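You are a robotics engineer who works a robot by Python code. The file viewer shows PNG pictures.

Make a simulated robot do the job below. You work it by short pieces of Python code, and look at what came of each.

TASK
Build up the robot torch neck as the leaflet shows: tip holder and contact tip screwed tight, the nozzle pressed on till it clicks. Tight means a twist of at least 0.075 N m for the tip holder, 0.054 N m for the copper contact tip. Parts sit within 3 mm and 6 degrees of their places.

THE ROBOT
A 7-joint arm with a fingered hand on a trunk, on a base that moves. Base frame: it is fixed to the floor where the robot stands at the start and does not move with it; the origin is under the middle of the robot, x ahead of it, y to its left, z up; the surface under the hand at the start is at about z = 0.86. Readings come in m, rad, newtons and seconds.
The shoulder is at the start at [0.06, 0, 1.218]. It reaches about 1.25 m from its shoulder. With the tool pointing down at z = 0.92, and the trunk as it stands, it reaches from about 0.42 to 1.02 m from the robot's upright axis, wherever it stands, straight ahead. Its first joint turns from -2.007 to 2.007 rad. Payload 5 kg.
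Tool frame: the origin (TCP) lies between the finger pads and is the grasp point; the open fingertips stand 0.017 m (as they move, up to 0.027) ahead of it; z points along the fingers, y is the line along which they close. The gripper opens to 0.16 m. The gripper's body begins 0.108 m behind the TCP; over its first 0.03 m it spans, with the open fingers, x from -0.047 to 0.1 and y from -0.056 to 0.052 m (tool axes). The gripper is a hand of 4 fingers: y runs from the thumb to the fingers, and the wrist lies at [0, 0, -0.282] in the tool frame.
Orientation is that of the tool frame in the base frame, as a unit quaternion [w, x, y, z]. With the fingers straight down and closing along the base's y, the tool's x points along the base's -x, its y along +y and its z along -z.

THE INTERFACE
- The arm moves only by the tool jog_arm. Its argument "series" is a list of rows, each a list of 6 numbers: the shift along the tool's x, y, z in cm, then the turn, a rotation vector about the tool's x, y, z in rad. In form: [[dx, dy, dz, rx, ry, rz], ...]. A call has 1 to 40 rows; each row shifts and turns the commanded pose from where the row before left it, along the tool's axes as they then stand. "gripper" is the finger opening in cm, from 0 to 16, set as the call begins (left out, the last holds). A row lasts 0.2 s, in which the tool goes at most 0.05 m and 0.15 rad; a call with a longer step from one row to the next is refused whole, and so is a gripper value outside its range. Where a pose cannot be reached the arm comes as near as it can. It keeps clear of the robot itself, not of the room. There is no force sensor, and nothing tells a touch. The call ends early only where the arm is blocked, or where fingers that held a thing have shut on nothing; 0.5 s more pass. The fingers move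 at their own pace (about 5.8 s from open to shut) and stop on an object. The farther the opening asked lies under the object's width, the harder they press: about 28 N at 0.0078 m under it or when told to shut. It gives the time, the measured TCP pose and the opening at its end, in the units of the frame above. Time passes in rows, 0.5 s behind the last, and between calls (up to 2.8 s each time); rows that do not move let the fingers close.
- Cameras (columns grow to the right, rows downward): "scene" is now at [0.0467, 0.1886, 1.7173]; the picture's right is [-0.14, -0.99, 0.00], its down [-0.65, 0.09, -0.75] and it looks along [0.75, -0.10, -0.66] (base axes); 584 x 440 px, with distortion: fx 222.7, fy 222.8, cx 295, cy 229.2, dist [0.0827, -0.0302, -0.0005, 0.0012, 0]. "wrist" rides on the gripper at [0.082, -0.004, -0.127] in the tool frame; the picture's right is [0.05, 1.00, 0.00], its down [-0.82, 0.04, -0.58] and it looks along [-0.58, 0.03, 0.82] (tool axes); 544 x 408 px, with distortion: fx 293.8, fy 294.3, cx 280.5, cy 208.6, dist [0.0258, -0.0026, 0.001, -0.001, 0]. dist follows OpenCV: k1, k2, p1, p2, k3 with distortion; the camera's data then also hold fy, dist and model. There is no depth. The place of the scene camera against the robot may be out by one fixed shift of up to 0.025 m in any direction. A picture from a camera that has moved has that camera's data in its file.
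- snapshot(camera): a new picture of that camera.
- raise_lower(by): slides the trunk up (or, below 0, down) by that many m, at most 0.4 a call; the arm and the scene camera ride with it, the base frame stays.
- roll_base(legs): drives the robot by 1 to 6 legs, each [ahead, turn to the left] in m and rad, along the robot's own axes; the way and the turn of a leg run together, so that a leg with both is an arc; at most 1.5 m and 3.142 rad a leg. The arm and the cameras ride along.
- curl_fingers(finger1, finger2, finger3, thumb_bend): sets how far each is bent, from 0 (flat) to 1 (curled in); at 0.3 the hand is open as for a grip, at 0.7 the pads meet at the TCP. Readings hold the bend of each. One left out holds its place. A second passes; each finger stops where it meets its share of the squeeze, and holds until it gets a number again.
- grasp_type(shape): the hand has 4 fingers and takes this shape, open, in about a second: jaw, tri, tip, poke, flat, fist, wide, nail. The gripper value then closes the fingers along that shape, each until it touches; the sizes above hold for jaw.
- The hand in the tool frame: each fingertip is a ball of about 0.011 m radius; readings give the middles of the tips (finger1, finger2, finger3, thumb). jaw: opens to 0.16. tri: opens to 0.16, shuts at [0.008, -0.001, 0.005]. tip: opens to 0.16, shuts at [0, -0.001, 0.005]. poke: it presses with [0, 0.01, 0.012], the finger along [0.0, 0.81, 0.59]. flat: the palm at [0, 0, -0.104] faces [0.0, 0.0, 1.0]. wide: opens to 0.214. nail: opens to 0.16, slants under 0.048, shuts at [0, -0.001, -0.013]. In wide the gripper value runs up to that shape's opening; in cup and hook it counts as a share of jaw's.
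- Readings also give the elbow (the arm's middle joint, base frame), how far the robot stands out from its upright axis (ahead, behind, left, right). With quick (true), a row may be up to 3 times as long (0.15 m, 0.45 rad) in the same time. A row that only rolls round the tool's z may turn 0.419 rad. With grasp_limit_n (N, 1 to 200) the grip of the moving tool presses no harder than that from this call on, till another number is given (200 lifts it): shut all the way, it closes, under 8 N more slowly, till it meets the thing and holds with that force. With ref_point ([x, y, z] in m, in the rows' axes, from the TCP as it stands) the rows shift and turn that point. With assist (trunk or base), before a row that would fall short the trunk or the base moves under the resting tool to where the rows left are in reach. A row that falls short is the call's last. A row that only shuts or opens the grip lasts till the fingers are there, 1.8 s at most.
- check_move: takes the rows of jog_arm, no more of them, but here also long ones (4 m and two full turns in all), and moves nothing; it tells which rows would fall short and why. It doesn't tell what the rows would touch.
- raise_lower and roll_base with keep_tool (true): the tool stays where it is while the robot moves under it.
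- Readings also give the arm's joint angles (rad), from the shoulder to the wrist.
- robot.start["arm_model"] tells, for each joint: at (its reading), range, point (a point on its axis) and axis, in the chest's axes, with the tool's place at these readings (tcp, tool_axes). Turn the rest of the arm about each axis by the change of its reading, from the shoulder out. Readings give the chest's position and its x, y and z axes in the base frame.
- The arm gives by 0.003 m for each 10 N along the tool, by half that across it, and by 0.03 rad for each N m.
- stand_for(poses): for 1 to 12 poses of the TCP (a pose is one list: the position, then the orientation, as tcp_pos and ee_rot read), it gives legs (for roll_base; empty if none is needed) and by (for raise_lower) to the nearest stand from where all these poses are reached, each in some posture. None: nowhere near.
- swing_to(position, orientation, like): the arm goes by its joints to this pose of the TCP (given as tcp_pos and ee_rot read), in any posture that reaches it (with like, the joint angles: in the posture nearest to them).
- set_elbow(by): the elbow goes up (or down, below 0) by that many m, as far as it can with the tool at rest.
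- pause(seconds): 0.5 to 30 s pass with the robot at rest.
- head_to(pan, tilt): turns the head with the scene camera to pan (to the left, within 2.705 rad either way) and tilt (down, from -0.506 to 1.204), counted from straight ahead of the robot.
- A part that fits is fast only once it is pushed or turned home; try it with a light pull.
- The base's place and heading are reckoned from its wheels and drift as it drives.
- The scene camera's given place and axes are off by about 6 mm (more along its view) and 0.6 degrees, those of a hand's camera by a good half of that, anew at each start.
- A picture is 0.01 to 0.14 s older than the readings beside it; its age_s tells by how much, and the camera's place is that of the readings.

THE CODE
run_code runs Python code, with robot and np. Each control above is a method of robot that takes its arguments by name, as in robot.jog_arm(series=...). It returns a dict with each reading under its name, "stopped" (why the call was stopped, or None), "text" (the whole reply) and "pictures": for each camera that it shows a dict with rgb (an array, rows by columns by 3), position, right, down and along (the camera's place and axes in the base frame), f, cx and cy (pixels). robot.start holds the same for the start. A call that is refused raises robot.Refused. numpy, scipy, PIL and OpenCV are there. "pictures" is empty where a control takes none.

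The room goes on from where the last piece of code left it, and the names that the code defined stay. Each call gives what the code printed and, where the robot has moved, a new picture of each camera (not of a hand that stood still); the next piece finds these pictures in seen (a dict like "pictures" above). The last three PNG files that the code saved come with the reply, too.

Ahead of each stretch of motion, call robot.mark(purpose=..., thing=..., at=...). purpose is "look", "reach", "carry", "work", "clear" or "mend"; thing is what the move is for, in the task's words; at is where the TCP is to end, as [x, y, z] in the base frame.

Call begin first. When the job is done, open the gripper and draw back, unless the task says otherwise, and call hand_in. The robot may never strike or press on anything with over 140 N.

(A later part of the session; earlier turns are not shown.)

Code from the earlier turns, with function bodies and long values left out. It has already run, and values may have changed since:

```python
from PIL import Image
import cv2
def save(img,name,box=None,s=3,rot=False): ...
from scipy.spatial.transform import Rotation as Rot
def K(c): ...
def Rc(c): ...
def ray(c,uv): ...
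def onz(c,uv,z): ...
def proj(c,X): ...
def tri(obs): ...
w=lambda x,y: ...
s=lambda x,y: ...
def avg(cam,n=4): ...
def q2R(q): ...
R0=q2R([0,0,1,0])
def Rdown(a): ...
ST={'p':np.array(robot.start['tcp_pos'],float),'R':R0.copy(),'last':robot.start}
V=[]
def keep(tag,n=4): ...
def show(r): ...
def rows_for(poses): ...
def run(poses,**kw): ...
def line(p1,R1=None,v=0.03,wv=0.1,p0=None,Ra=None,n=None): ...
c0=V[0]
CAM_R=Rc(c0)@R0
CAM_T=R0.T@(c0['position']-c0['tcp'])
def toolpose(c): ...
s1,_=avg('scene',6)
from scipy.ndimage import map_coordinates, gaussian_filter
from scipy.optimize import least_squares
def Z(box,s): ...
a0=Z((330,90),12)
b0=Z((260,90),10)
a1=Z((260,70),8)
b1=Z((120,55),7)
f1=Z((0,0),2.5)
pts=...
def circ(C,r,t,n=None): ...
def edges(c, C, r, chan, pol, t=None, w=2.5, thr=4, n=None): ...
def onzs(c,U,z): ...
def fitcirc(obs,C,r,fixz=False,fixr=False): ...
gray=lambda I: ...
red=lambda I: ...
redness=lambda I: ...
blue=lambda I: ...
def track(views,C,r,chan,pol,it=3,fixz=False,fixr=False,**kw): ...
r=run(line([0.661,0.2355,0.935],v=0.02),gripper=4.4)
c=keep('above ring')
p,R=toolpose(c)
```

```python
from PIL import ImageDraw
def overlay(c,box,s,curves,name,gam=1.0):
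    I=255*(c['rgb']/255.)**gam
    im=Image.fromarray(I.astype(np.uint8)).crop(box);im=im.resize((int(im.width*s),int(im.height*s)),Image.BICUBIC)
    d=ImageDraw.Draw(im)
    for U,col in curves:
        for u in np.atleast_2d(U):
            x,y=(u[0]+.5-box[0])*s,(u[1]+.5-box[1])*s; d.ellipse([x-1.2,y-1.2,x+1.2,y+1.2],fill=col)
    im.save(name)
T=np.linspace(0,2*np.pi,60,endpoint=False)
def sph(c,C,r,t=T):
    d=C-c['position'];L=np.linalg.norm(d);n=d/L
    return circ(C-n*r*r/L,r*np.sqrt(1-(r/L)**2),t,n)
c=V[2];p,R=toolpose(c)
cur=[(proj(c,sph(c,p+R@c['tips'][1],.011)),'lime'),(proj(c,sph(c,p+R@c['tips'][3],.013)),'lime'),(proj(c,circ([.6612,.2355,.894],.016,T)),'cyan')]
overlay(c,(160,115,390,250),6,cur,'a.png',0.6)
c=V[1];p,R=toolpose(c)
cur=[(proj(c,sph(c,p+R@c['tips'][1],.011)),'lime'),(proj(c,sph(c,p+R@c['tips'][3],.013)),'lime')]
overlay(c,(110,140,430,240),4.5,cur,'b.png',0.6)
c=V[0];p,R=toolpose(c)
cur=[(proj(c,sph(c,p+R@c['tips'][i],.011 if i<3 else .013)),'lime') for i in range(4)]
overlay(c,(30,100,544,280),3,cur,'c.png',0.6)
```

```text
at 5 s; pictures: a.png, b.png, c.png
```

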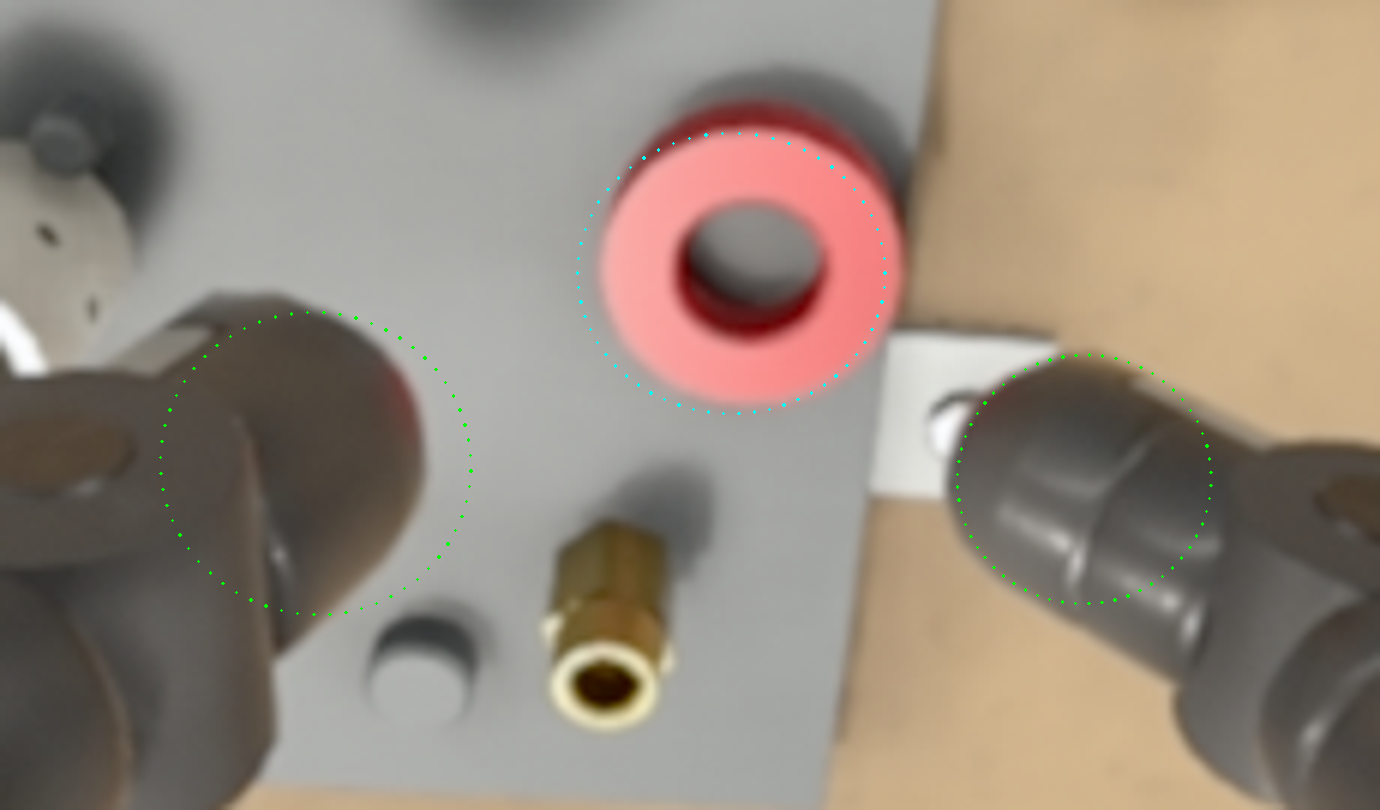

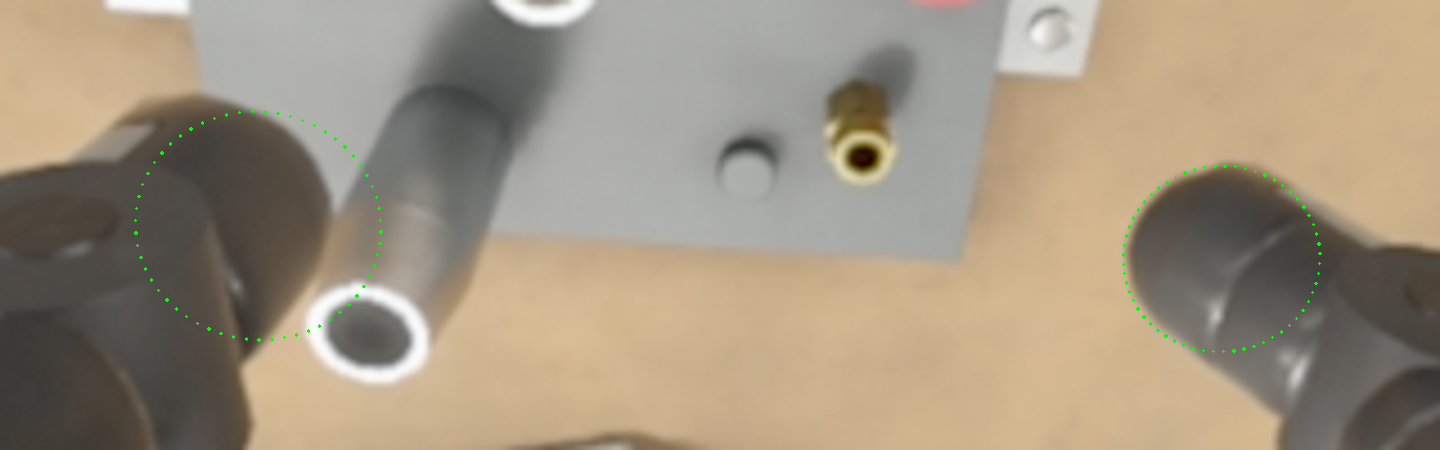

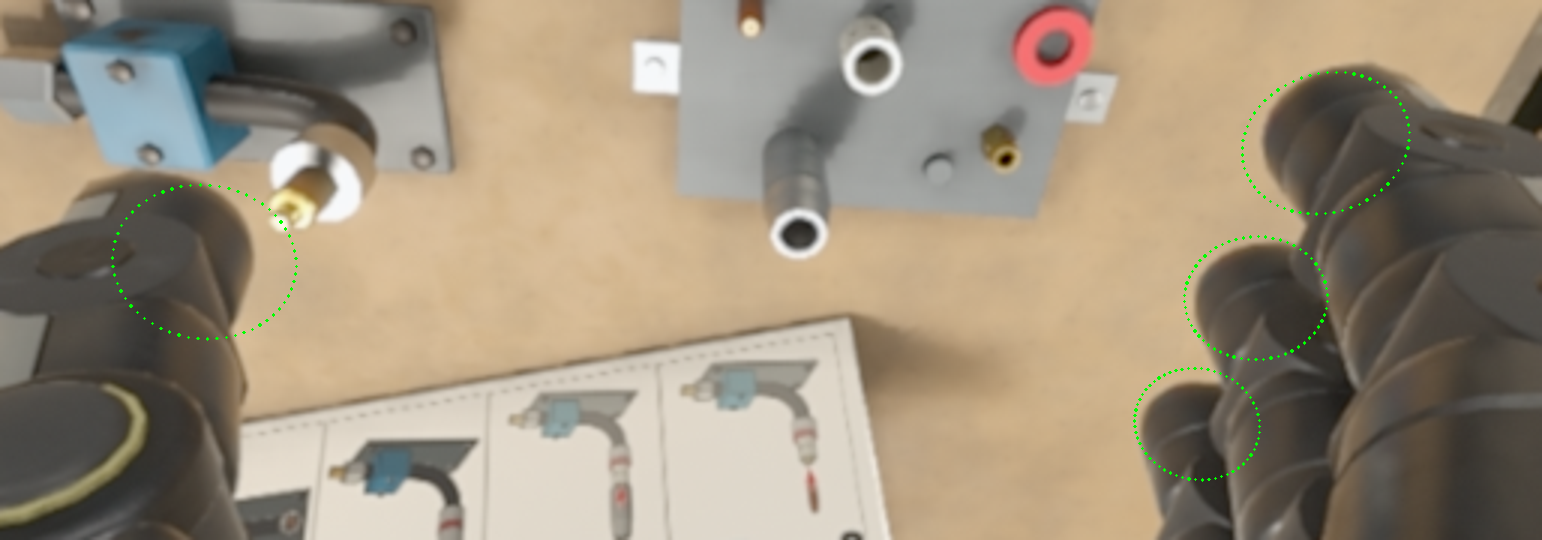

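```python
r=ST['last'];c=r['pictures']['wrist'];Rm=q2R(r['ee_rot'])
print(r['text'])
print(Rm.T@(c['position']-r['tcp_pos']),Rc(c)@Rm)
print(seen['wrist']['position'],V[2]['position'])
AM=robot.start['arm_model']
def fk(r):
    q=np.array(r['joint angles']);p=np.array(AM['tcp']);R=np.array(AM['tool_axes']).T
    for i in range(6,-1,-1):
        a=np.array(AM['axis'][i]);a/=np.linalg.norm(a);o=np.array(AM['point'][i]);M=Rot.from_rotvec(a*(q[i]-AM['at'][i])).as_matrix()
        p=o+M@(p-o);R=M@R
    A=np.array(r['chest axes']).T
    return np.array(r['chest position'])+A@p,A@R
print(fk(r),fk(robot.start))
```

```text
Traceback (most recent call last):
  File "code9", line 2, in <module>
    r=ST['last'];c=r['pictures']['wrist'];Rm=q2R(r['ee_rot'])
                   ~~~~~~~~~~~~~^^^^^^^^^
KeyError: 'wrist'
at 5 s; pictures: none, as the robot has not moved
```

```python
r=ST['last']
print(r['text'])
print(seen['wrist']['position'] if 'wrist' in seen else None,V[2]['position'])
c,_=avg('wrist',4);print(c['position'],np.abs(c['rgb']-V[2]['rgb']).mean())
AM=robot.start['arm_model']
def fk(r):
    q=np.array(r['joint angles']);p=np.array(AM['tcp']);R=np.array(AM['tool_axes']).T
    for i in range(6,-1,-1):
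        a=np.array(AM['axis'][i]);a/=np.linalg.norm(a);o=np.array(AM['point'][i]);M=Rot.from_rotvec(a*(q[i]-AM['at'][i])).as_matrix()
        p=o+M@(p-o);R=M@R
    A=np.array(r['chest axes']).T
    return np.array(r['chest position'])+A@p,A@R
print(fk(r),fk(robot.start))
for v in V: print(v['position'],v['along'],v['right'],v['age_s'])
```

```text
time: 5.0
tcp_pos: [0.6612, 0.2354, 0.9328]
ee_rot: [-0.001, 0.0, 1.0, -0.001]
width: 0.0431
shape: tip
bend: [0.02, 0.59, 0.02, 0.59]
fingertips: [[0.03, 0.1232, -0.0128], [0.0004, 0.0321, 0.0063], [-0.0299, 0.1227, -0.013], [0.0, -0.0349, 0.0038]]
joint angles: [-0.192, 0.707, 0.236, 1.857, -0.269, 0.611, -0.976]
elbow: [0.4093, 0.0761, 1.5698]
joints allow a turn about the tool's z of: [5.061, -2.618]
trunk travel left (down, up): [-0.573, 0.417]
robot x, y, heading: [0.0049, -0.0004, -0.001]
stands out: [0.73, 0.31, 0.373, 0.35]
chest position: [-0.0003, 0.0003, 1.2177]
chest axes: [[1.0, 0.0, -0.0003], [0.0, 1.0, -0.0002], [0.0003, 0.0002, 1.0]]
head pan, tilt: [-0.138, 0.716]
[0.5792 0.2312 1.061 ] [0.5792 0.2312 1.061 ]
[0.5792 0.2312 1.061 ] 1.1638240850874664
(array([0.6595, 0.235 , 0.9338]), array([[-1.    , -0.0005, -0.0024],
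       [-0.0005,  1.    , -0.0016],
       [ 0.0024, -0.0016, -1.    ]])) (array([0.6294, 0.1053, 1.1442]), array([[-1.    ,  0.0007, -0.0003],
       [ 0.0007,  1.    ,  0.0006],
       [ 0.0003,  0.0006, -1.    ]]))
[0.5471 0.1014 1.2711] [ 0.5762  0.0293 -0.8168] [-0.0524  0.9987 -0.0012] 0.021
[0.5728 0.1956 1.1555] [ 0.577   0.028  -0.8163] [-0.0518  0.9987 -0.0023] 0.048
[0.5792 0.2312 1.061 ] [ 0.5775  0.0272 -0.8159] [-0.0505  0.9987 -0.0024] 0.043
at 5 s; pictures: none, as the robot has not moved
```

```python
for v in V:
    v['raw']={k:np.array(v[k],float).copy() for k in('position','right','down','along')}
CAM_T0=np.array([0.0825,-0.0039,-0.1264])
def rawpose(v):
    R=Rc(v['raw']).T@CAM_R; return v['raw']['position']-R@CAM_T0,R
MNT=np.zeros(6)
def setcam(v,m=None,d=None):
    m=MNT if m is None else m; d=v.get('d',np.zeros(6)) if d is None else d
    if 'p0' not in v: v['p0'],v['R0']=rawpose(v)
    p=v['p0']+d[:3];R=Rot.from_rotvec(d[3:]).as_matrix()@v['R0']
    M=CAM_R@Rot.from_rotvec(m[3:]).as_matrix().T@R.T
    v['position']=p+R@(CAM_T0+m[:3]);v['right'],v['down'],v['along']=M;v['p']=p;v['Rt']=R
def toolcam(v,m=None):
    m=MNT if m is None else m
    c={k:v[k] for k in('f','fy','cx','cy','dist','rgb')};M=CAM_R@Rot.from_rotvec(m[3:]).as_matrix().T
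    c['position']=CAM_T0+m[:3];c['right'],c['down'],c['along']=M;return c
MNT=np.r_[CAM_R[2]*0.009+CAM_R[0]*0.002,0,0,0]
def tip_edges(v,i,a0,a1,w=3):
    c=toolcam(v);C=v['tips'][i].copy();r=.013 if i==3 else .011
    d=C-c['position'];L=np.linalg.norm(d);n=d/L
    t=np.linspace(0,2*np.pi,72,endpoint=False);U=proj(c,sph(c,C,r,t))-proj(c,C)
    ang=np.degrees(np.arctan2(-U[:,1],U[:,0]));m=((ang-a0)%360)<((a1-a0)%360)
    return edges(c,C-n*r*r/L,r*np.sqrt(1-(r/L)**2),gray,1,t[m],w=w,thr=8,n=n)
FT=[(0,0,85,195),(0,1,100,200),(0,2,105,195),(0,3,-20,70),(1,1,90,220),(1,3,-30,70),(2,1,90,230),(2,3,-35,70)]
FE=[(vi,i,tip_edges(V[vi],i,a,b)) for vi,i,a,b in FT]
def dirs(c,U):
    p=cv2.undistortPoints(np.array(U,float).reshape(-1,1,2),K(c),np.array(c['dist'],float))[:,0]
    d=np.c_[p,np.ones(len(p))]@Rc(c);return d/np.linalg.norm(d,axis=1)[:,None]
def fres(m,dr=(0,0)):
    out=[]
    for vi,i,U in FE:
        c=toolcam(V[vi],m);d=dirs(c,U);q=V[vi]['tips'][i]-c['position']
        out.append(np.linalg.norm(np.cross(d,q),axis=1)-((.013+dr[1]) if i==3 else .011+dr[0]))
    return out
s=least_squares(lambda x:np.r_[np.concatenate(fres(x[:6],x[6:]))/0.001,x[3:6]/0.006,x[6:]/0.001],np.r_[MNT,0,0],x_scale=1e-3)
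print(s.x,CAM_R@s.x[:3]);print([(len(e),round(e.mean()*1e3,2),round(e.std()*1e3,2)) for e in fres(s.x[:6],s.x[6:])])
MNT=s.x[:6].copy()
for vi,nm,box,sc in[(2,'a.png',(160,115,390,250),6),(0,'b.png',(30,100,544,280),3)]:
    c=toolcam(V[vi]);cur=[(proj(c,sph(c,V[vi]['tips'][i],.011 if i<3 else .013)),'lime') for i in range(4)]+[(U,'red') for a,i,U in FE if a==vi]
    overlay(c,box,sc,cur,nm,.6)
for v in V:setcam(v)
off=R0@MNT[:3];print(off)
for k,C,r_,ch,pol,vs in [('ring',[.6614,.2356,.8937],.008,red,1,[0,1,2]),('holder',[.7064,.2217,.909],.0035,red,1,[0,1,2]),('tipc',[.6517,.1057,.92],.003,red,-1,[0,1,2])]:
    o=track([V[i] for i in vs],np.array(C)+off,r_,ch,pol,w=4,it=4);print(k,o[0],round(o[1],5),round(o[2],2),[len(x[1]) for x in o[3]])
```

```text
[-0.0044  0.0029  0.0072  0.0036  0.0005 -0.0071 -0.0007 -0.0001] [ 0.0026 -0.0005  0.0085]
[(13, np.float64(-0.08), np.float64(0.11)), (16, np.float64(0.18), np.float64(0.21)), (15, np.float64(-0.02), np.float64(0.26)), (19, np.float64(0.15), np.float64(0.08)), (24, np.float64(-0.14), np.float64(0.22)), (20, np.float64(-0.29), np.float64(0.16)), (24, np.float64(0.05), np.float64(0.37)), (21, np.float64(0.14), np.float64(0.13))]
[ 0.0044  0.0029 -0.0072]
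ring [0.6677 0.2403 0.8797] 0.00831 0.65 [48, 48, 48]
holder [0.7135 0.2263 0.8956] 0.00379 0.74 [48, 48, 48]
tipc [0.6585 0.107  0.9079] 0.00323 1.0 [48, 48, 46]
at 5 s; pictures: a.png, b.png
```

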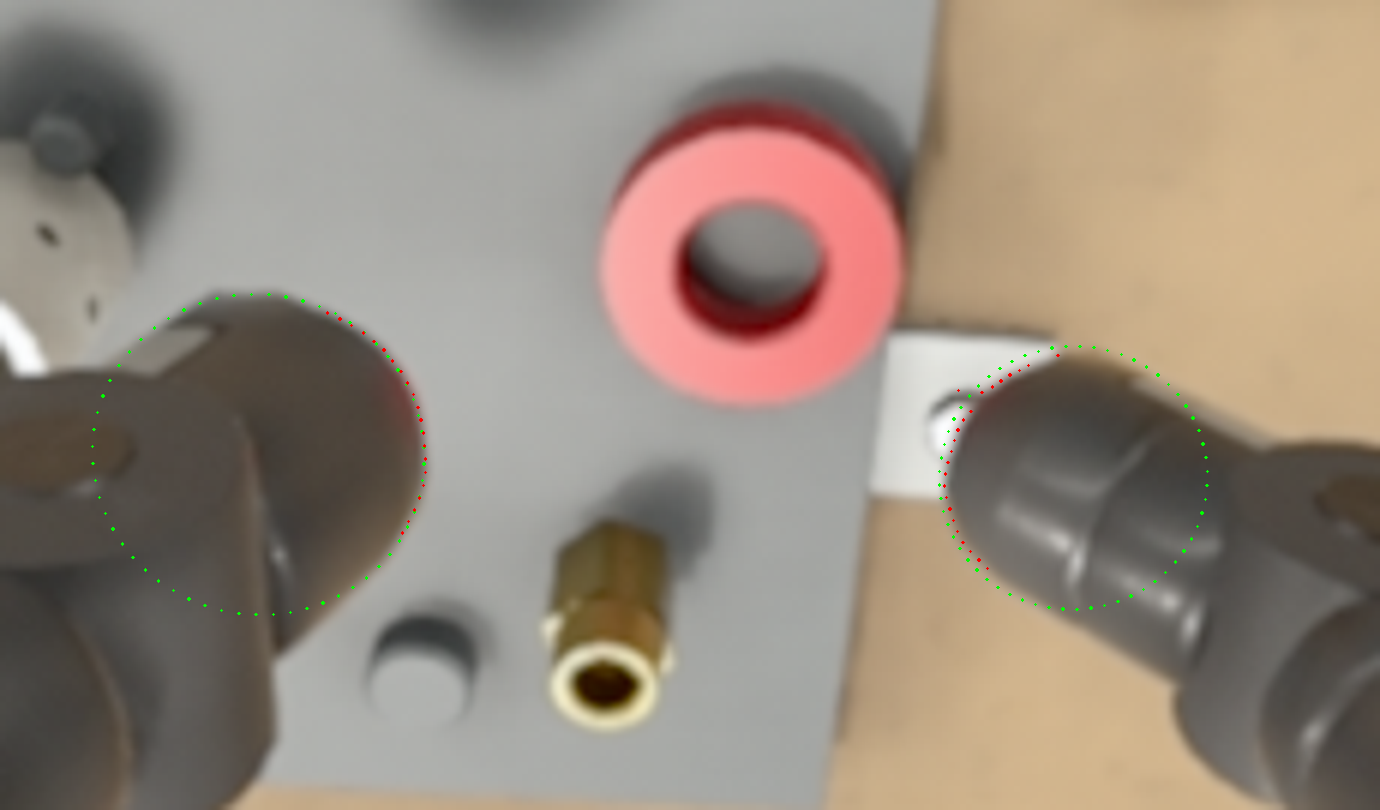

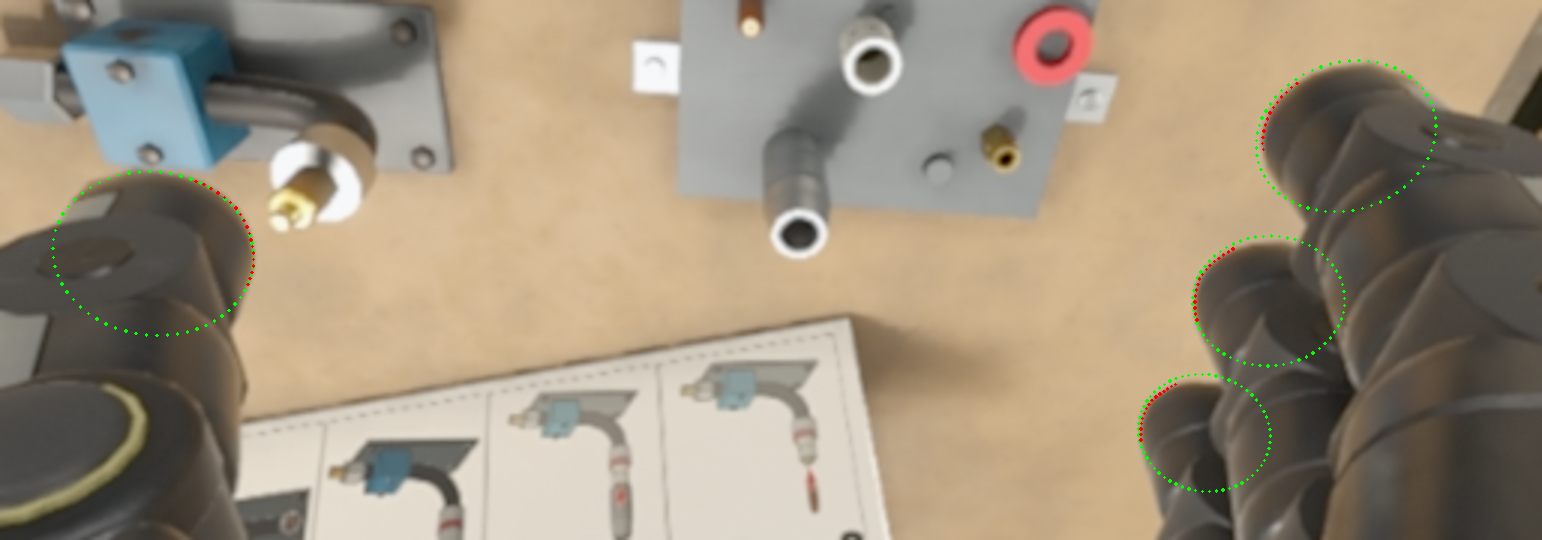

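```python
def ortho(c,z,xr,yr,res):
    xs=np.arange(xr[0],xr[1],res);ys=np.arange(yr[0],yr[1],res)
    X,Y=np.meshgrid(xs,ys,indexing='ij');Pn=np.c_[X.ravel(),Y.ravel(),np.full(X.size,z)]
    Yc=(Pn-c['position'])@Rc(c).T;x=Yc[:,0]/Yc[:,2];y=Yc[:,1]/Yc[:,2];k1,k2,p1,p2,_=c['dist'];r2=x*x+y*y;f=1+k1*r2+k2*r2*r2
    u=(x*f+2*p1*x*y+p2*(r2+2*x*x))*c['f']+c['cx'];v=(y*f+p1*(r2+2*y*y)+2*p2*x*y)*c['fy']+c['cy']
    bad=(Yc[:,2]<0.02)|(r2>2.2);u[bad]=-10;v[bad]=-10
    return cv2.remap(c['rgb'].astype(np.float32),u.reshape(X.shape).astype(np.float32),v.reshape(X.shape).astype(np.float32),cv2.INTER_CUBIC)
def hp(I,s1=1.2,s2=6):
    g=np.log(gray(np.clip(I,0,255))+5);return gaussian_filter(g,s1)-gaussian_filter(g,s2)
O=[ortho(v,0.862,(.55,.92),(-.1,.5),.001) for v in V]
save(np.clip(128+np.vstack([hp(o) for o in O])*3000,0,255),'a.png',None,1.3)
```

```text
at 5 s; pictures: a.png
```

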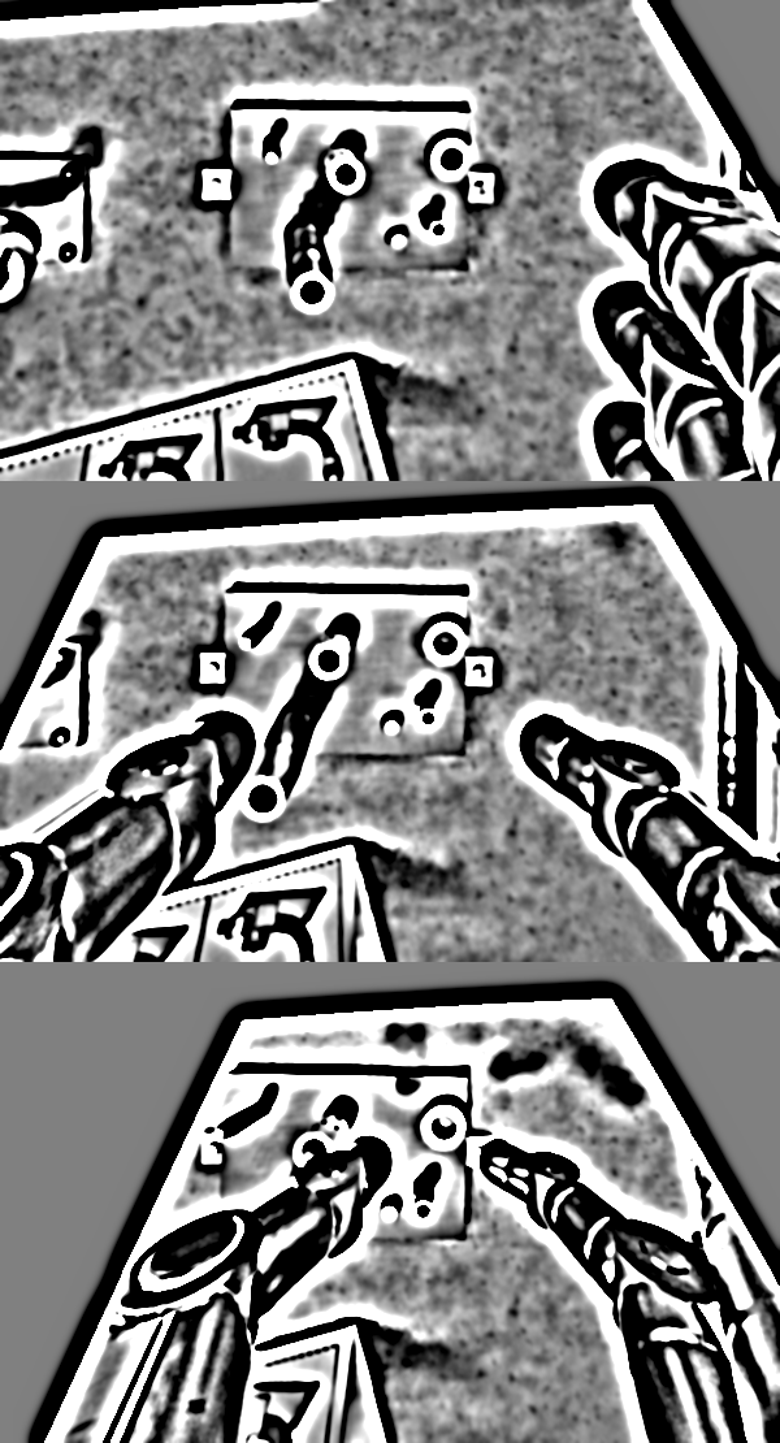

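```python
from scipy.ndimage import binary_erosion, uniform_filter
XR,YR,RES=(.50,.98),(-.40,.52),.001
ZT=0.862
def prep(v):
    o=ortho(v,ZT,XR,YR,RES);R_,G_,B_=[o[...,i]+1e-3 for i in range(3)]
    m=(R_>85)&(G_/R_>.68)&(G_/R_<.84)&(B_/R_>.38)&(B_/R_<.62)
    m=binary_erosion(m,iterations=5)
    g=np.log(gray(np.clip(o,0,255))+5);mf=m.astype(float)
    sm=lambda s:gaussian_filter(g*mf,s)/(gaussian_filter(mf,s)+1e-6)
    h=sm(1.0)-sm(3);h=h-gaussian_filter(h*mf,3)/(gaussian_filter(mf,3)+1e-6)
    v['h']=(np.clip(h,-.03,.03)*mf).astype(np.float32);v['m']=uniform_filter(mf,33)
    v['oc']={k:np.copy(v[k]) for k in('position','right','down','along','f','fy','cx','cy','dist')};v['oz']=ZT
def match(a,b,H=16,S=7,thr=.62):
    A,B=V[a],V[b];out=[]
    for i in range(H+S,A['h'].shape[0]-H-S,18):
        for j in range(H+S,A['h'].shape[1]-H-S,18):
            if A['m'][i,j]<.8 or B['m'][i,j]<.8: continue
            cc=cv2.matchTemplate(B['h'][i-H-S:i+H+S+1,j-H-S:j+H+S+1],A['h'][i-H:i+H+1,j-H:j+H+1],cv2.TM_CCOEFF_NORMED)
            k,l=np.unravel_index(cc.argmax(),cc.shape)
            if cc[k,l]<thr or min(k,l)==0 or max(k,l)==2*S: continue
            dk=.5*(cc[k-1,l]-cc[k+1,l])/(cc[k-1,l]-2*cc[k,l]+cc[k+1,l]);dl=.5*(cc[k,l-1]-cc[k,l+1])/(cc[k,l-1]-2*cc[k,l]+cc[k,l+1])
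            Pa=[XR[0]+i*RES,YR[0]+j*RES,A['oz']];Pb=[XR[0]+(i+k-S+dk)*RES,YR[0]+(j+l-S+dl)*RES,B['oz']]
            out.append(np.r_[proj(A['oc'],Pa)[0],proj(B['oc'],Pb)[0]])
    return np.array(out)
for v in V:prep(v)
MT={}
for a,b in[(0,1),(0,2),(1,2)]:
    MT[a,b]=match(a,b);print(a,b,len(MT[a,b]))
PT={}  # name -> {view: uv}
def addc(name,vi,C,r,ch,pol,**kw):
    C2,r2,e,o=track([V[vi]],C,r,ch,pol,fixz=True,it=4,**kw)
    PT.setdefault(name,{})[vi]=proj(V[vi],C2)[0];print(name,vi,C2,round(r2*1e3,2),round(e,2),len(o[0][1]));return C2
for vi in range(3):
    addc('ring',vi,[.6677,.2403,.8797],.008,red,1,w=3)
    addc('holder',vi,[.7135,.2263,.8956],.0036,red,1,w=2)
    addc('tipc',vi,[.6585,.107,.9079],.0031,gray,-1,w=2)
for vi in range(2):
    addc('diff',vi,onz(V[vi],pts['diff'][vi],.902),.0117,blue,-1,w=2)
    addc('noz',vi,onz(V[vi],pts['noz'][vi],.948),.0113,blue,-1,w=2)
def BA(sp=.0006,sr=.001,fw=.001,verbose=True,fixm=False):
    global MNT,ZT,XP
    names=[k for k in PT if len(PT[k])>1];nv=len(V)
    X0=np.concatenate([tri([(V[i],u) for i,u in PT[k].items()])[0] for k in names])
    x0=np.r_[MNT,-.0005,0,ZT,np.concatenate([v.get('d',np.zeros(6)) for v in V]),X0];m0=MNT.copy()
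    def parts(x):
        m=x[:6];D=x[9:9+6*nv].reshape(nv,6);X=x[9+6*nv:].reshape(-1,3)
        for v,d in zip(V,D):setcam(v,m,d)
        t=[((onzs(V[a],M[:,:2],x[8])-onzs(V[b],M[:,2:],x[8]))[:,:2]/.0004).ravel() for (a,b),M in MT.items() if len(M)]
        p=[(proj(V[i],XX)[0]-u)/.25 for k,XX in zip(names,X) for i,u in PT[k].items()]
        return np.concatenate(t),np.concatenate(p),np.concatenate(fres(m,x[6:8]))/fw,np.r_[(D[:,:3]/sp).ravel(),(D[:,3:]/sr).ravel()],np.r_[m[3:]/.006,x[6:8]/.001,(m-m0)*(1e5 if fixm else 0)]
    s=least_squares(lambda x:np.concatenate(parts(x)),x0,x_scale=1e-3,loss='soft_l1',f_scale=1.5,max_nfev=25)
    x=s.x;MNT=x[:6].copy();ZT=x[8]
    for v,d in zip(V,x[9:9+6*nv].reshape(nv,6)):v['d']=d.copy()
    pp=parts(x);XP=dict(zip(names,x[9+6*nv:].reshape(-1,3)))
    sd=np.sqrt(np.diag(np.linalg.inv(s.jac.T@s.jac)))
    print('mount',MNT,'sd',sd[:6],'dr',x[6:8],'ZT',round(ZT,4),round(sd[8],4),'rms',[round(float(np.std(q)),2) for q in pp])
    if verbose:
        for i,v in enumerate(V):print(i,v['tag'],'d',np.round(v['d']*1e3,1),'p-cmd',np.round((v['p']-v['cmd_p'])*1e3,1))
    for k,s_ in zip(names,sd[9+6*nv:].reshape(-1,3)):print(k,XP[k],np.round(s_*1e3,1))
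BA()
```

```text
0 1 165
0 2 97
1 2 121
ring 0 [0.6662 0.2404 0.8797] 7.96 0.04 48
holder 0 [0.7118 0.2261 0.8956] 3.04 0.09 48
tipc 0 [0.6567 0.108  0.9079] 3.25 0.06 48
ring 1 [0.668  0.2393 0.8797] 8.22 0.1 48
holder 1 [0.7139 0.2253 0.8956] 3.65 0.09 48
tipc 1 [0.6586 0.1063 0.9079] 3.14 0.11 48
ring 2 [0.6678 0.2405 0.8797] 8.36 0.19 48
holder 2 [0.7135 0.2266 0.8956] 3.94 0.12 48
tipc 2 [0.6583 0.1075 0.9079] 2.99 0.09 33
diff 0 [0.6713 0.1596 0.902 ] 11.89 0.12 48
noz 0 [0.7267 0.1321 0.948 ] 11.5 0.08 48
diff 1 [0.6732 0.1585 0.902 ] 11.73 0.09 48
noz 1 [0.7288 0.1308 0.948 ] 11.37 0.18 48
mount [-0.0045  0.0028  0.0072  0.002   0.0014 -0.0062] sd [0.0004 0.0007 0.0005 0.0012 0.0014 0.0032] dr [-0.0008  0.    ] ZT 0.8607 0.0014 rms [0.79, 0.12, 0.28, 0.82, 0.39]
0 start d [ 0.9 -0.1 -0.  -0.3 -1.2 -0.6] p-cmd [ 0.5  0.  -0.3]
1 way to ring, settled d [-0.4  0.7 -0.6  0.1 -0.1 -0. ] p-cmd [ 0.   0.1 -1.4]
2 above ring d [-0.3 -0.6  0.6  0.3  1.6  0.5] p-cmd [ 0.6 -1.3  0.3]
ring [0.6668 0.2401 0.8816] [0.8 0.7 1.6]
holder [0.7127 0.2262 0.8965] [0.9 0.7 1.4]
tipc [0.6572 0.1082 0.9095] [0.7 0.7 1.3]
diff [0.6721 0.1598 0.9026] [0.8 0.7 1.7]
noz [0.7272 0.1322 0.9486] [1.  0.7 1.4]
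at 5 s; pictures: none, as the robot has not moved
```

```python
robot.mark(purpose='reach',thing='red insulating ring',at=[0.6668,0.2401,0.873])
r=robot.grasp_type(shape='nail'); ST['last']=r; show(r)
r=run(line([0.6666,0.2405,0.925],Rdown(0.6),n=12),gripper=4.3)
print(r['fingertips'])
c=keep('above ring, nail');setcam(c);print(c['p'])
save(c['rgb'],'a.png',None,2.5)
```

```text
t 5.9 tcp [0.661  0.2354 0.9331] cmd [0.661  0.2355 0.935 ] err mm [ 0.  -0.1 -1.9] rot err [0. 0. 0.] w 0.159 stop None
  tips [-0.0004, 0.089, 0.007] [0.0006, -0.0884, 0.0067] q [-0.192, 0.705, 0.236, 1.857, -0.269, 0.609, -0.976]
t 8.8 tcp [0.6669 0.2403 0.9242] cmd [0.6666 0.2405 0.925 ] err mm [ 0.3 -0.2 -0.8] rot err [ 0.0007 -0.0044  0.0008] w 0.0446 stop None
  tips [0.0008, 0.0288, -0.0128] [-0.0001, -0.0363, -0.0128] q [-0.312, 0.719, 0.086, 1.838, -0.106, 0.588, -0.506]
[[0.0296, 0.1212, -0.0101], [0.0008, 0.0288, -0.0128], [-0.0288, 0.1208, -0.0107], [-0.0001, -0.0363, -0.0128]]
view 3 above ring, nail
Traceback (most recent call last):
  File "code14", line 6, in <module>
    c=keep('above ring, nail');setcam(c);print(c['p'])
                               ~~~~~~^^^
  File "code11", line 10, in setcam
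    if 'p0' not in v: v['p0'],v['R0']=rawpose(v)
                                      ~~~~~~~^^^
  File "code11", line 6, in rawpose
    R=Rc(v['raw']).T@CAM_R; return v['raw']['position']-R@CAM_T0,R
         ~^^^^^^^
KeyError: 'raw'
at 9 s; pictures: scene, wrist
```

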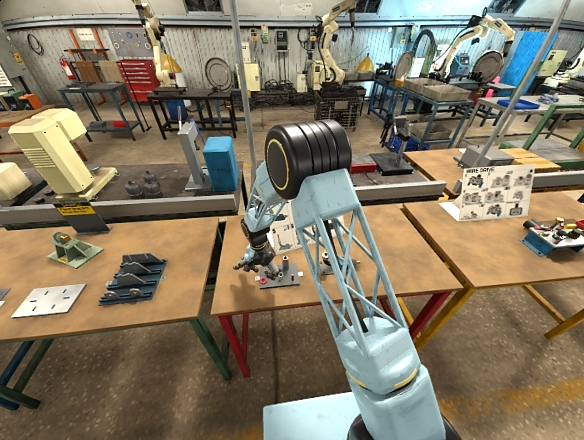

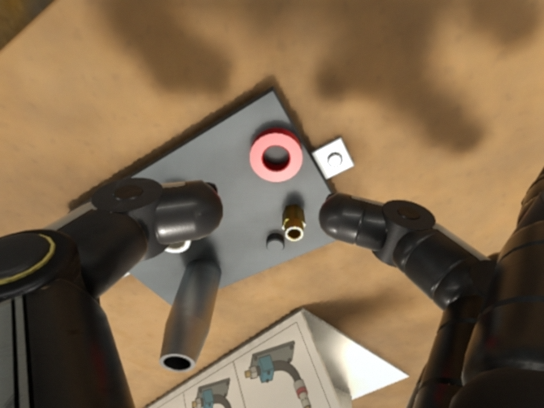

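```python
def fin(c):
    c['raw']={k:np.array(c[k],float).copy() for k in('position','right','down','along')};setcam(c);prep(c)
    print(' cam-derived tcp',c['p0'],'minus cmd mm',np.round((c['p0']-c['cmd_p'])*1e3,1),'rot',Rot.from_matrix(c['R0']@c['cmd_R'].T).as_rotvec())
def look(tag,n=4):
    c=keep(tag,n);fin(c);return c
def link(b,others=None,mx=60):
    for a in (range(b) if others is None else others):
        M=match(a,b)
        if len(M)>mx:M=M[np.linspace(0,len(M)-1,mx).astype(int)]
        if len(M)>=4:MT[a,b]=M
    print('links',{a:len(M) for (a,bb),M in MT.items() if bb==b})
fin(V[3]);link(3)
addc('ring',3,XP['ring'],.008,red,1,w=3);addc('holder',3,XP['holder'],.0036,red,1,w=2.5);addc('noz',3,onz(V[3],(177,362),.9486),.0113,blue,-1,w=2.5)
BA()
c=V[3];tc=toolcam(c)
cur=[(proj(tc,sph(tc,c['tips'][i],.011 if i<3 else .013)),'lime') for i in (1,3)]+[(proj(c,circ(XP['ring']+[0,0,-d],.016,T)),'cyan') for d in(0,.008)]
overlay(c,(130,110,410,260),5,cur,'a.png',.55)
```

```text
cam-derived tcp [0.6668 0.2399 0.9247] minus cmd mm [ 0.2 -0.6 -0.3] rot [ 0.0013 -0.0033 -0.0009]
links {0: 60, 1: 45, 2: 35}
ring 3 [0.6663 0.2405 0.8816] 8.41 0.19 48
holder 3 [0.7121 0.2264 0.8965] 4.01 0.2 48
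noz 3 [0.7261 0.133  0.9486] 11.05 0.36 48
mount [-0.0043  0.0028  0.0074  0.0013 -0.0005 -0.0068] sd [0.0003 0.0006 0.0005 0.0008 0.001  0.0032] dr [-0.0008  0.0001] ZT 0.8609 0.001 rms [0.78, 0.18, 0.28, 0.9, 0.4]
0 start d [ 0.5 -0.2 -0.3  0.  -1.  -1.1] p-cmd [ 0.1 -0.1 -0.6]
1 way to ring, settled d [-0.5  0.8 -0.6  0.3  0.6 -0.3] p-cmd [-0.1  0.1 -1.4]
2 above ring d [-0.3 -0.5  0.7  0.5  2.5  0.4] p-cmd [ 0.6 -1.2  0.4]
3 above ring, nail d [ 0.3 -0.   0.2 -1.5 -0.6  0.7] p-cmd [ 0.5 -0.6 -0.1]
ring [0.6669 0.2403 0.8814] [0.6 0.6 1. ]
holder [0.7127 0.2264 0.8966] [0.7 0.5 1. ]
tipc [0.6572 0.1085 0.9095] [0.6 0.7 0.9]
diff [0.6721 0.16   0.9027] [0.7 0.6 1.5]
noz [0.7272 0.1324 0.9486] [0.7 0.6 0.8]
at 9 s; pictures: a.png
```

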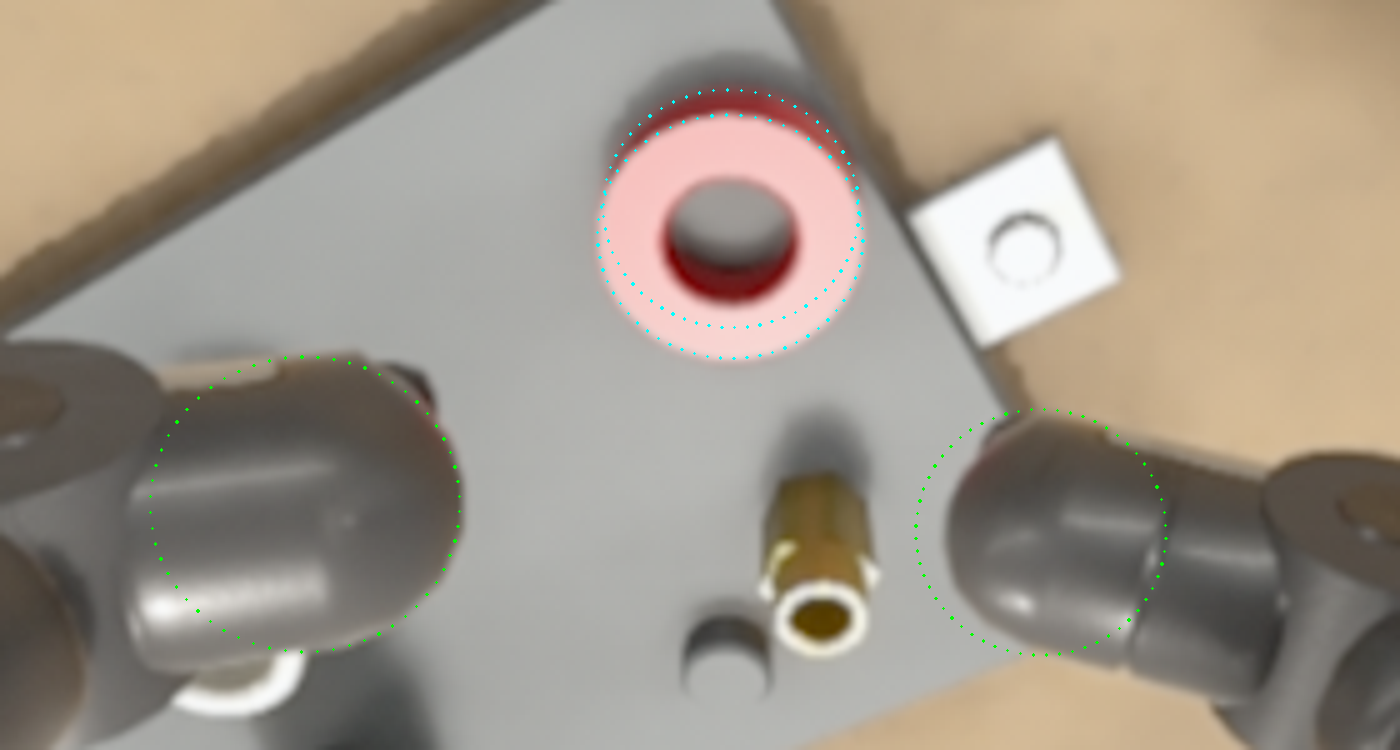

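```python
a3=Z((130,110),5)
def onx(c,uv,x):
    o,d=ray(c,uv);return o+d*(x-o[0])/d[0]
for u in[(420,368),(435,398),(1000,418),(983,442)]:
    print(u,[onx(tc,a3(*u),x) for x in(0,.004,.007)])
save(V[3]['rgb'],'a.png',(195,165,345,225),10)
def line_edge(c,A,B,chan,pol,n=30,w=2.5,thr=2):
    I=chan(c['rgb'].astype(float));t=np.linspace(0,1,n)[:,None];X=np.array(A)*(1-t)+np.array(B)*t;U=proj(c,X);Tn=np.gradient(U,axis=0);N=np.c_[Tn[:,1],-Tn[:,0]];N/=np.linalg.norm(N,axis=1)[:,None]
    s=np.arange(-w,w+.01,.1);out=[]
    for u,nn in zip(U,N):
        f=lambda d:map_coordinates(I,[u[1]+(s+d)*nn[1],u[0]+(s+d)*nn[0]],order=1)
        g=(f(.7)-f(-.7))/1.4;g=abs(g) if pol==0 else pol*g;i=np.argmax(g)
        if g[i]<thr or i in(0,len(s)-1):continue
        m=(g>0.6*g[i])&(abs(s-s[i])<1.5);ww=(g-0.6*g[i])[m];out.append(u+nn*np.sum(s[m]*ww)/ww.sum())
    return np.array(out)
print('c3',tri([(V[0],w(1315,428)),(V[1],a1(509,1025)),(V[2],f1(743,626))]))
print('c2',tri([(V[0],w(1397,133)),(V[1],a1(676,124)),(V[2],f1(794,267)),(V[3],(273.5,90))]))
print('c1',tri([(V[0],w(905,97)),(V[1],b1(127,95)),(V[2],f1(22,204))]))
for vi in(2,3):
    c=V[vi];d=XP['ring']-c['position'];a=np.arctan2(d[1],d[0])
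    U=edges(c,XP['ring']+[0,0,-.008],.0084,lambda I:I[...,1],-1,a+np.linspace(-.6,.6,12),w=2)
    f=least_squares(lambda z:np.linalg.norm(onzs(c,U,z[0])[:,:2]-XP['ring'][:2],axis=1)-.0084,[.873],x_scale=1e-3);print('ring bottom',f.x)
```

```text
(420, 368) [array([ 0.    , -0.0312,  0.0114]), array([ 0.004 , -0.0296,  0.0047]), array([ 0.007 , -0.0285, -0.0003])]
(435, 398) [array([ 0.    , -0.0286,  0.0058]), array([ 0.004 , -0.0272, -0.0006]), array([ 0.007 , -0.0262, -0.0054])]
(1000, 418) [array([0.    , 0.0282, 0.0076]), array([0.004 , 0.0267, 0.0011]), array([ 0.007 ,  0.0255, -0.0038])]
(983, 442) [array([0.    , 0.0258, 0.0029]), array([ 0.004 ,  0.0244, -0.0033]), array([ 0.007 ,  0.0234, -0.008 ])]
c3 (array([0.752 , 0.256 , 0.8738]), [array([-0.02,  0.09]), array([ 0.11, -0.15]), array([-0.12,  0.05])])
c2 (array([0.6352, 0.2582, 0.8691]), [array([0.13, 0.7 ]), array([-0.17, -0.2 ]), array([-0.41, -0.63]), array([-0.03, -0.63])])
c1 (array([0.6319, 0.08  , 0.8727]), [array([-0.07,  0.21]), array([ 0.19, -0.25]), array([-0.26, -0.08])])
ring bottom [0.8728]
Traceback (most recent call last):
  File "code16", line 23, in <module>
    f=least_squares(lambda z:np.linalg.norm(onzs(c,U,z[0])[:,:2]-XP['ring'][:2],axis=1)-.0084,[.873],x_scale=1e-3);print('ring bottom',f.x)
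  File "code16", line 23, in <lambda>
    f=least_squares(lambda z:np.linalg.norm(onzs(c,U,z[0])[:,:2]-XP['ring'][:2],axis=1)-.0084,[.873],x_scale=1e-3);print('ring bottom',f.x)
                                            ~~~~^^^^^^^^^^
  File "code6", line 31, in onzs
    p=cv2.undistortPoints(np.array(U,float).reshape(-1,1,2),K(c),np.array(c['dist'],float))[:,0]
      ~~~~~~~~~~~~~~~~~~~^^^^^^^^^^^^^^^^^^^^^^^^^^^^^^^^^^^^^^^^^^^^^^^^^^^^^^^^^^^^^^^^^^
cv2.error: OpenCV(4.12.0) /io/opencv/modules/calib3d/src/undistort.dispatch.cpp:347: error: (-215:Assertion failed) CV_IS_MAT(_src) && CV_IS_MAT(_dst) && (_src->rows == 1 || _src->cols == 1) && (_dst->rows == 1 || _dst->cols == 1) && _src->cols + _src->rows - 1 == _dst->rows + _dst->cols - 1 && (CV_MAT_TYPE(_src->type) == CV_32FC2 || CV_MAT_TYPE(_src->type) == CV_64FC2) && (CV_MAT_TYPE(_dst->type) == CV_32FC2 || CV_MAT_TYPE(_dst->type) == CV_64FC2) in function 'cvUndistortPointsInternal'
at 9 s; pictures: a.png
```

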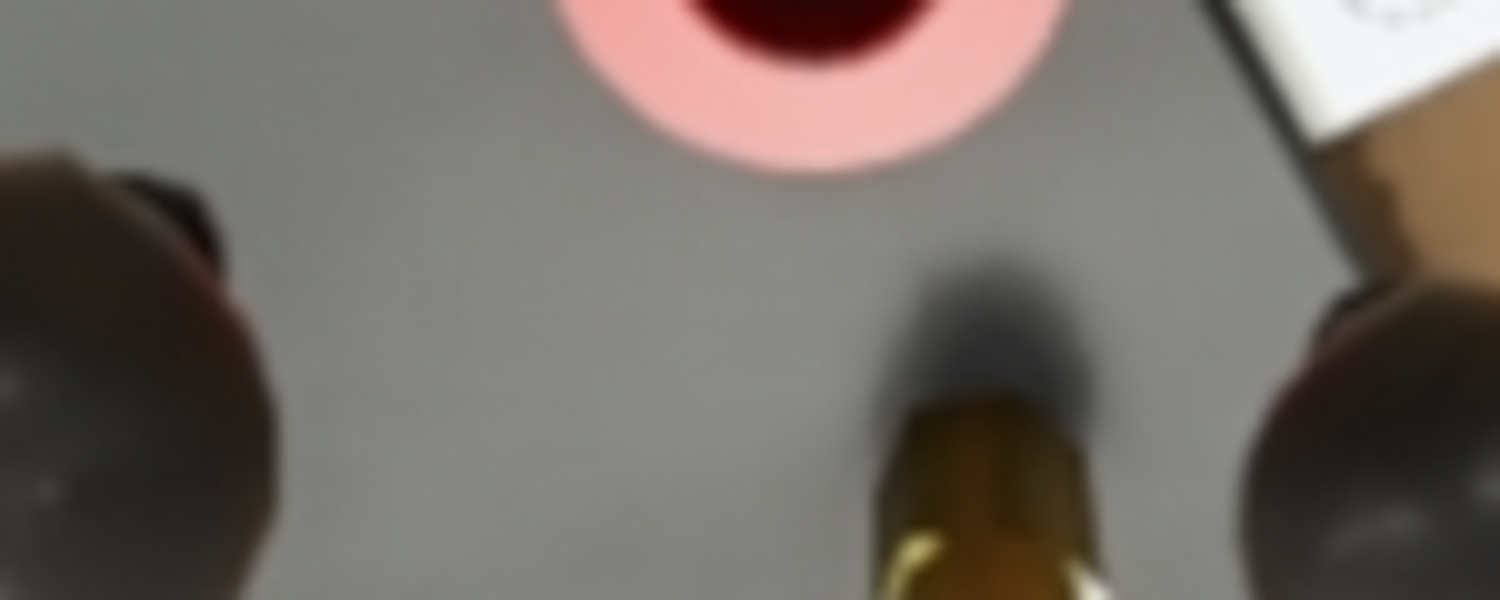

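```python
def soft(p1,R1=None,n=10,p0=None,Ra=None):
    p0=ST['p'] if p0 is None else np.array(p0,float); Ra=ST['R'] if Ra is None else Ra
    p1=np.array(p1,float); R1=Ra if R1 is None else R1
    rv=Rot.from_matrix(Ra.T@R1).as_rotvec();t=np.arange(1,n+1)/n;s=6*t**2-8*t**3+3*t**4
    return [(p0+(p1-p0)*k,Ra@Rot.from_rotvec(rv*k).as_matrix()) for k in s]
robot.mark(purpose='reach',thing='red insulating ring',at=[0.6668,0.2414,0.876])
r=run(soft([0.6668,0.2414,0.8765],n=8))
c=look('at ring');tc=toolcam(c)
addc('ring',4,XP['ring'],.0084,red,1,w=3);addc('holder',4,XP['holder'],.0039,red,1,w=2.5);link(4)
BA()
print('ring in tool',c['Rt'].T@(XP['ring']-c['p']))
cur=[(proj(tc,sph(tc,c['tips'][i],.011 if i<3 else .013)),'lime') for i in (1,3)]+[(proj(c,circ(XP['ring']+[0,0,-d],.016,T)),'cyan') for d in(0,.008)]
overlay(c,(130,130,410,330),5,cur,'a.png',.55)
```

```text
t 10.7 tcp [0.6667 0.2396 0.8756] cmd [0.6668 0.2414 0.8765] err mm [-0.1 -1.8 -0.9] rot err [-0.0025 -0.0013  0.0033] w 0.0418 stop None
  tips [0.0, 0.0322, -0.0109] [0.0006, -0.0355, -0.014] q [-0.318, 0.796, 0.079, 1.829, -0.117, 0.518, -0.499]
view 4 at ring
 cam-derived tcp [0.6675 0.2405 0.8765] minus cmd mm [ 0.7 -0.9 -0. ] rot [-0.0007 -0.0021 -0.0012]
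ring 4 [0.6667 0.2414 0.8814] 8.5 0.34 48
holder 4 [0.7121 0.2276 0.8966] 4.14 0.15 48
links {0: 24, 1: 23, 2: 23, 3: 32}
mount [-0.0043  0.0028  0.0074  0.0012 -0.0007 -0.0069] sd [0.0003 0.0006 0.0005 0.0007 0.0008 0.0031] dr [-0.0008  0.0001] ZT 0.8603 0.0008 rms [0.83, 0.21, 0.28, 0.88, 0.4]
0 start d [ 0.5 -0.2 -0.3  0.1 -0.8 -1.3] p-cmd [ 0.1 -0.1 -0.6]
1 way to ring, settled d [-0.5  0.9 -0.7  0.3  0.8 -0.5] p-cmd [-0.1  0.2 -1.5]
2 above ring d [-0.2 -0.3  0.4  0.4  2.9  0.3] p-cmd [ 0.7 -1.   0.2]
3 above ring, nail d [ 0.4  0.3 -0.  -1.4 -0.2  0.5] p-cmd [ 0.6 -0.3 -0.3]
4 at ring d [-0.1 -0.6  0.4 -0.3 -0.7  0.8] p-cmd [ 0.6 -1.5  0.4]
ring [0.6671 0.2405 0.8809] [0.5 0.5 0.9]
holder [0.7129 0.2266 0.8962] [0.6 0.5 0.8]
tipc [0.6574 0.1085 0.909 ] [0.6 0.6 0.8]
diff [0.6723 0.1601 0.9022] [0.7 0.6 1.4]
noz [0.7275 0.1324 0.9482] [0.6 0.6 0.7]
ring in tool [ 0.0006  0.0004 -0.004 ]
at 11 s; pictures: scene, wrist, a.png
```

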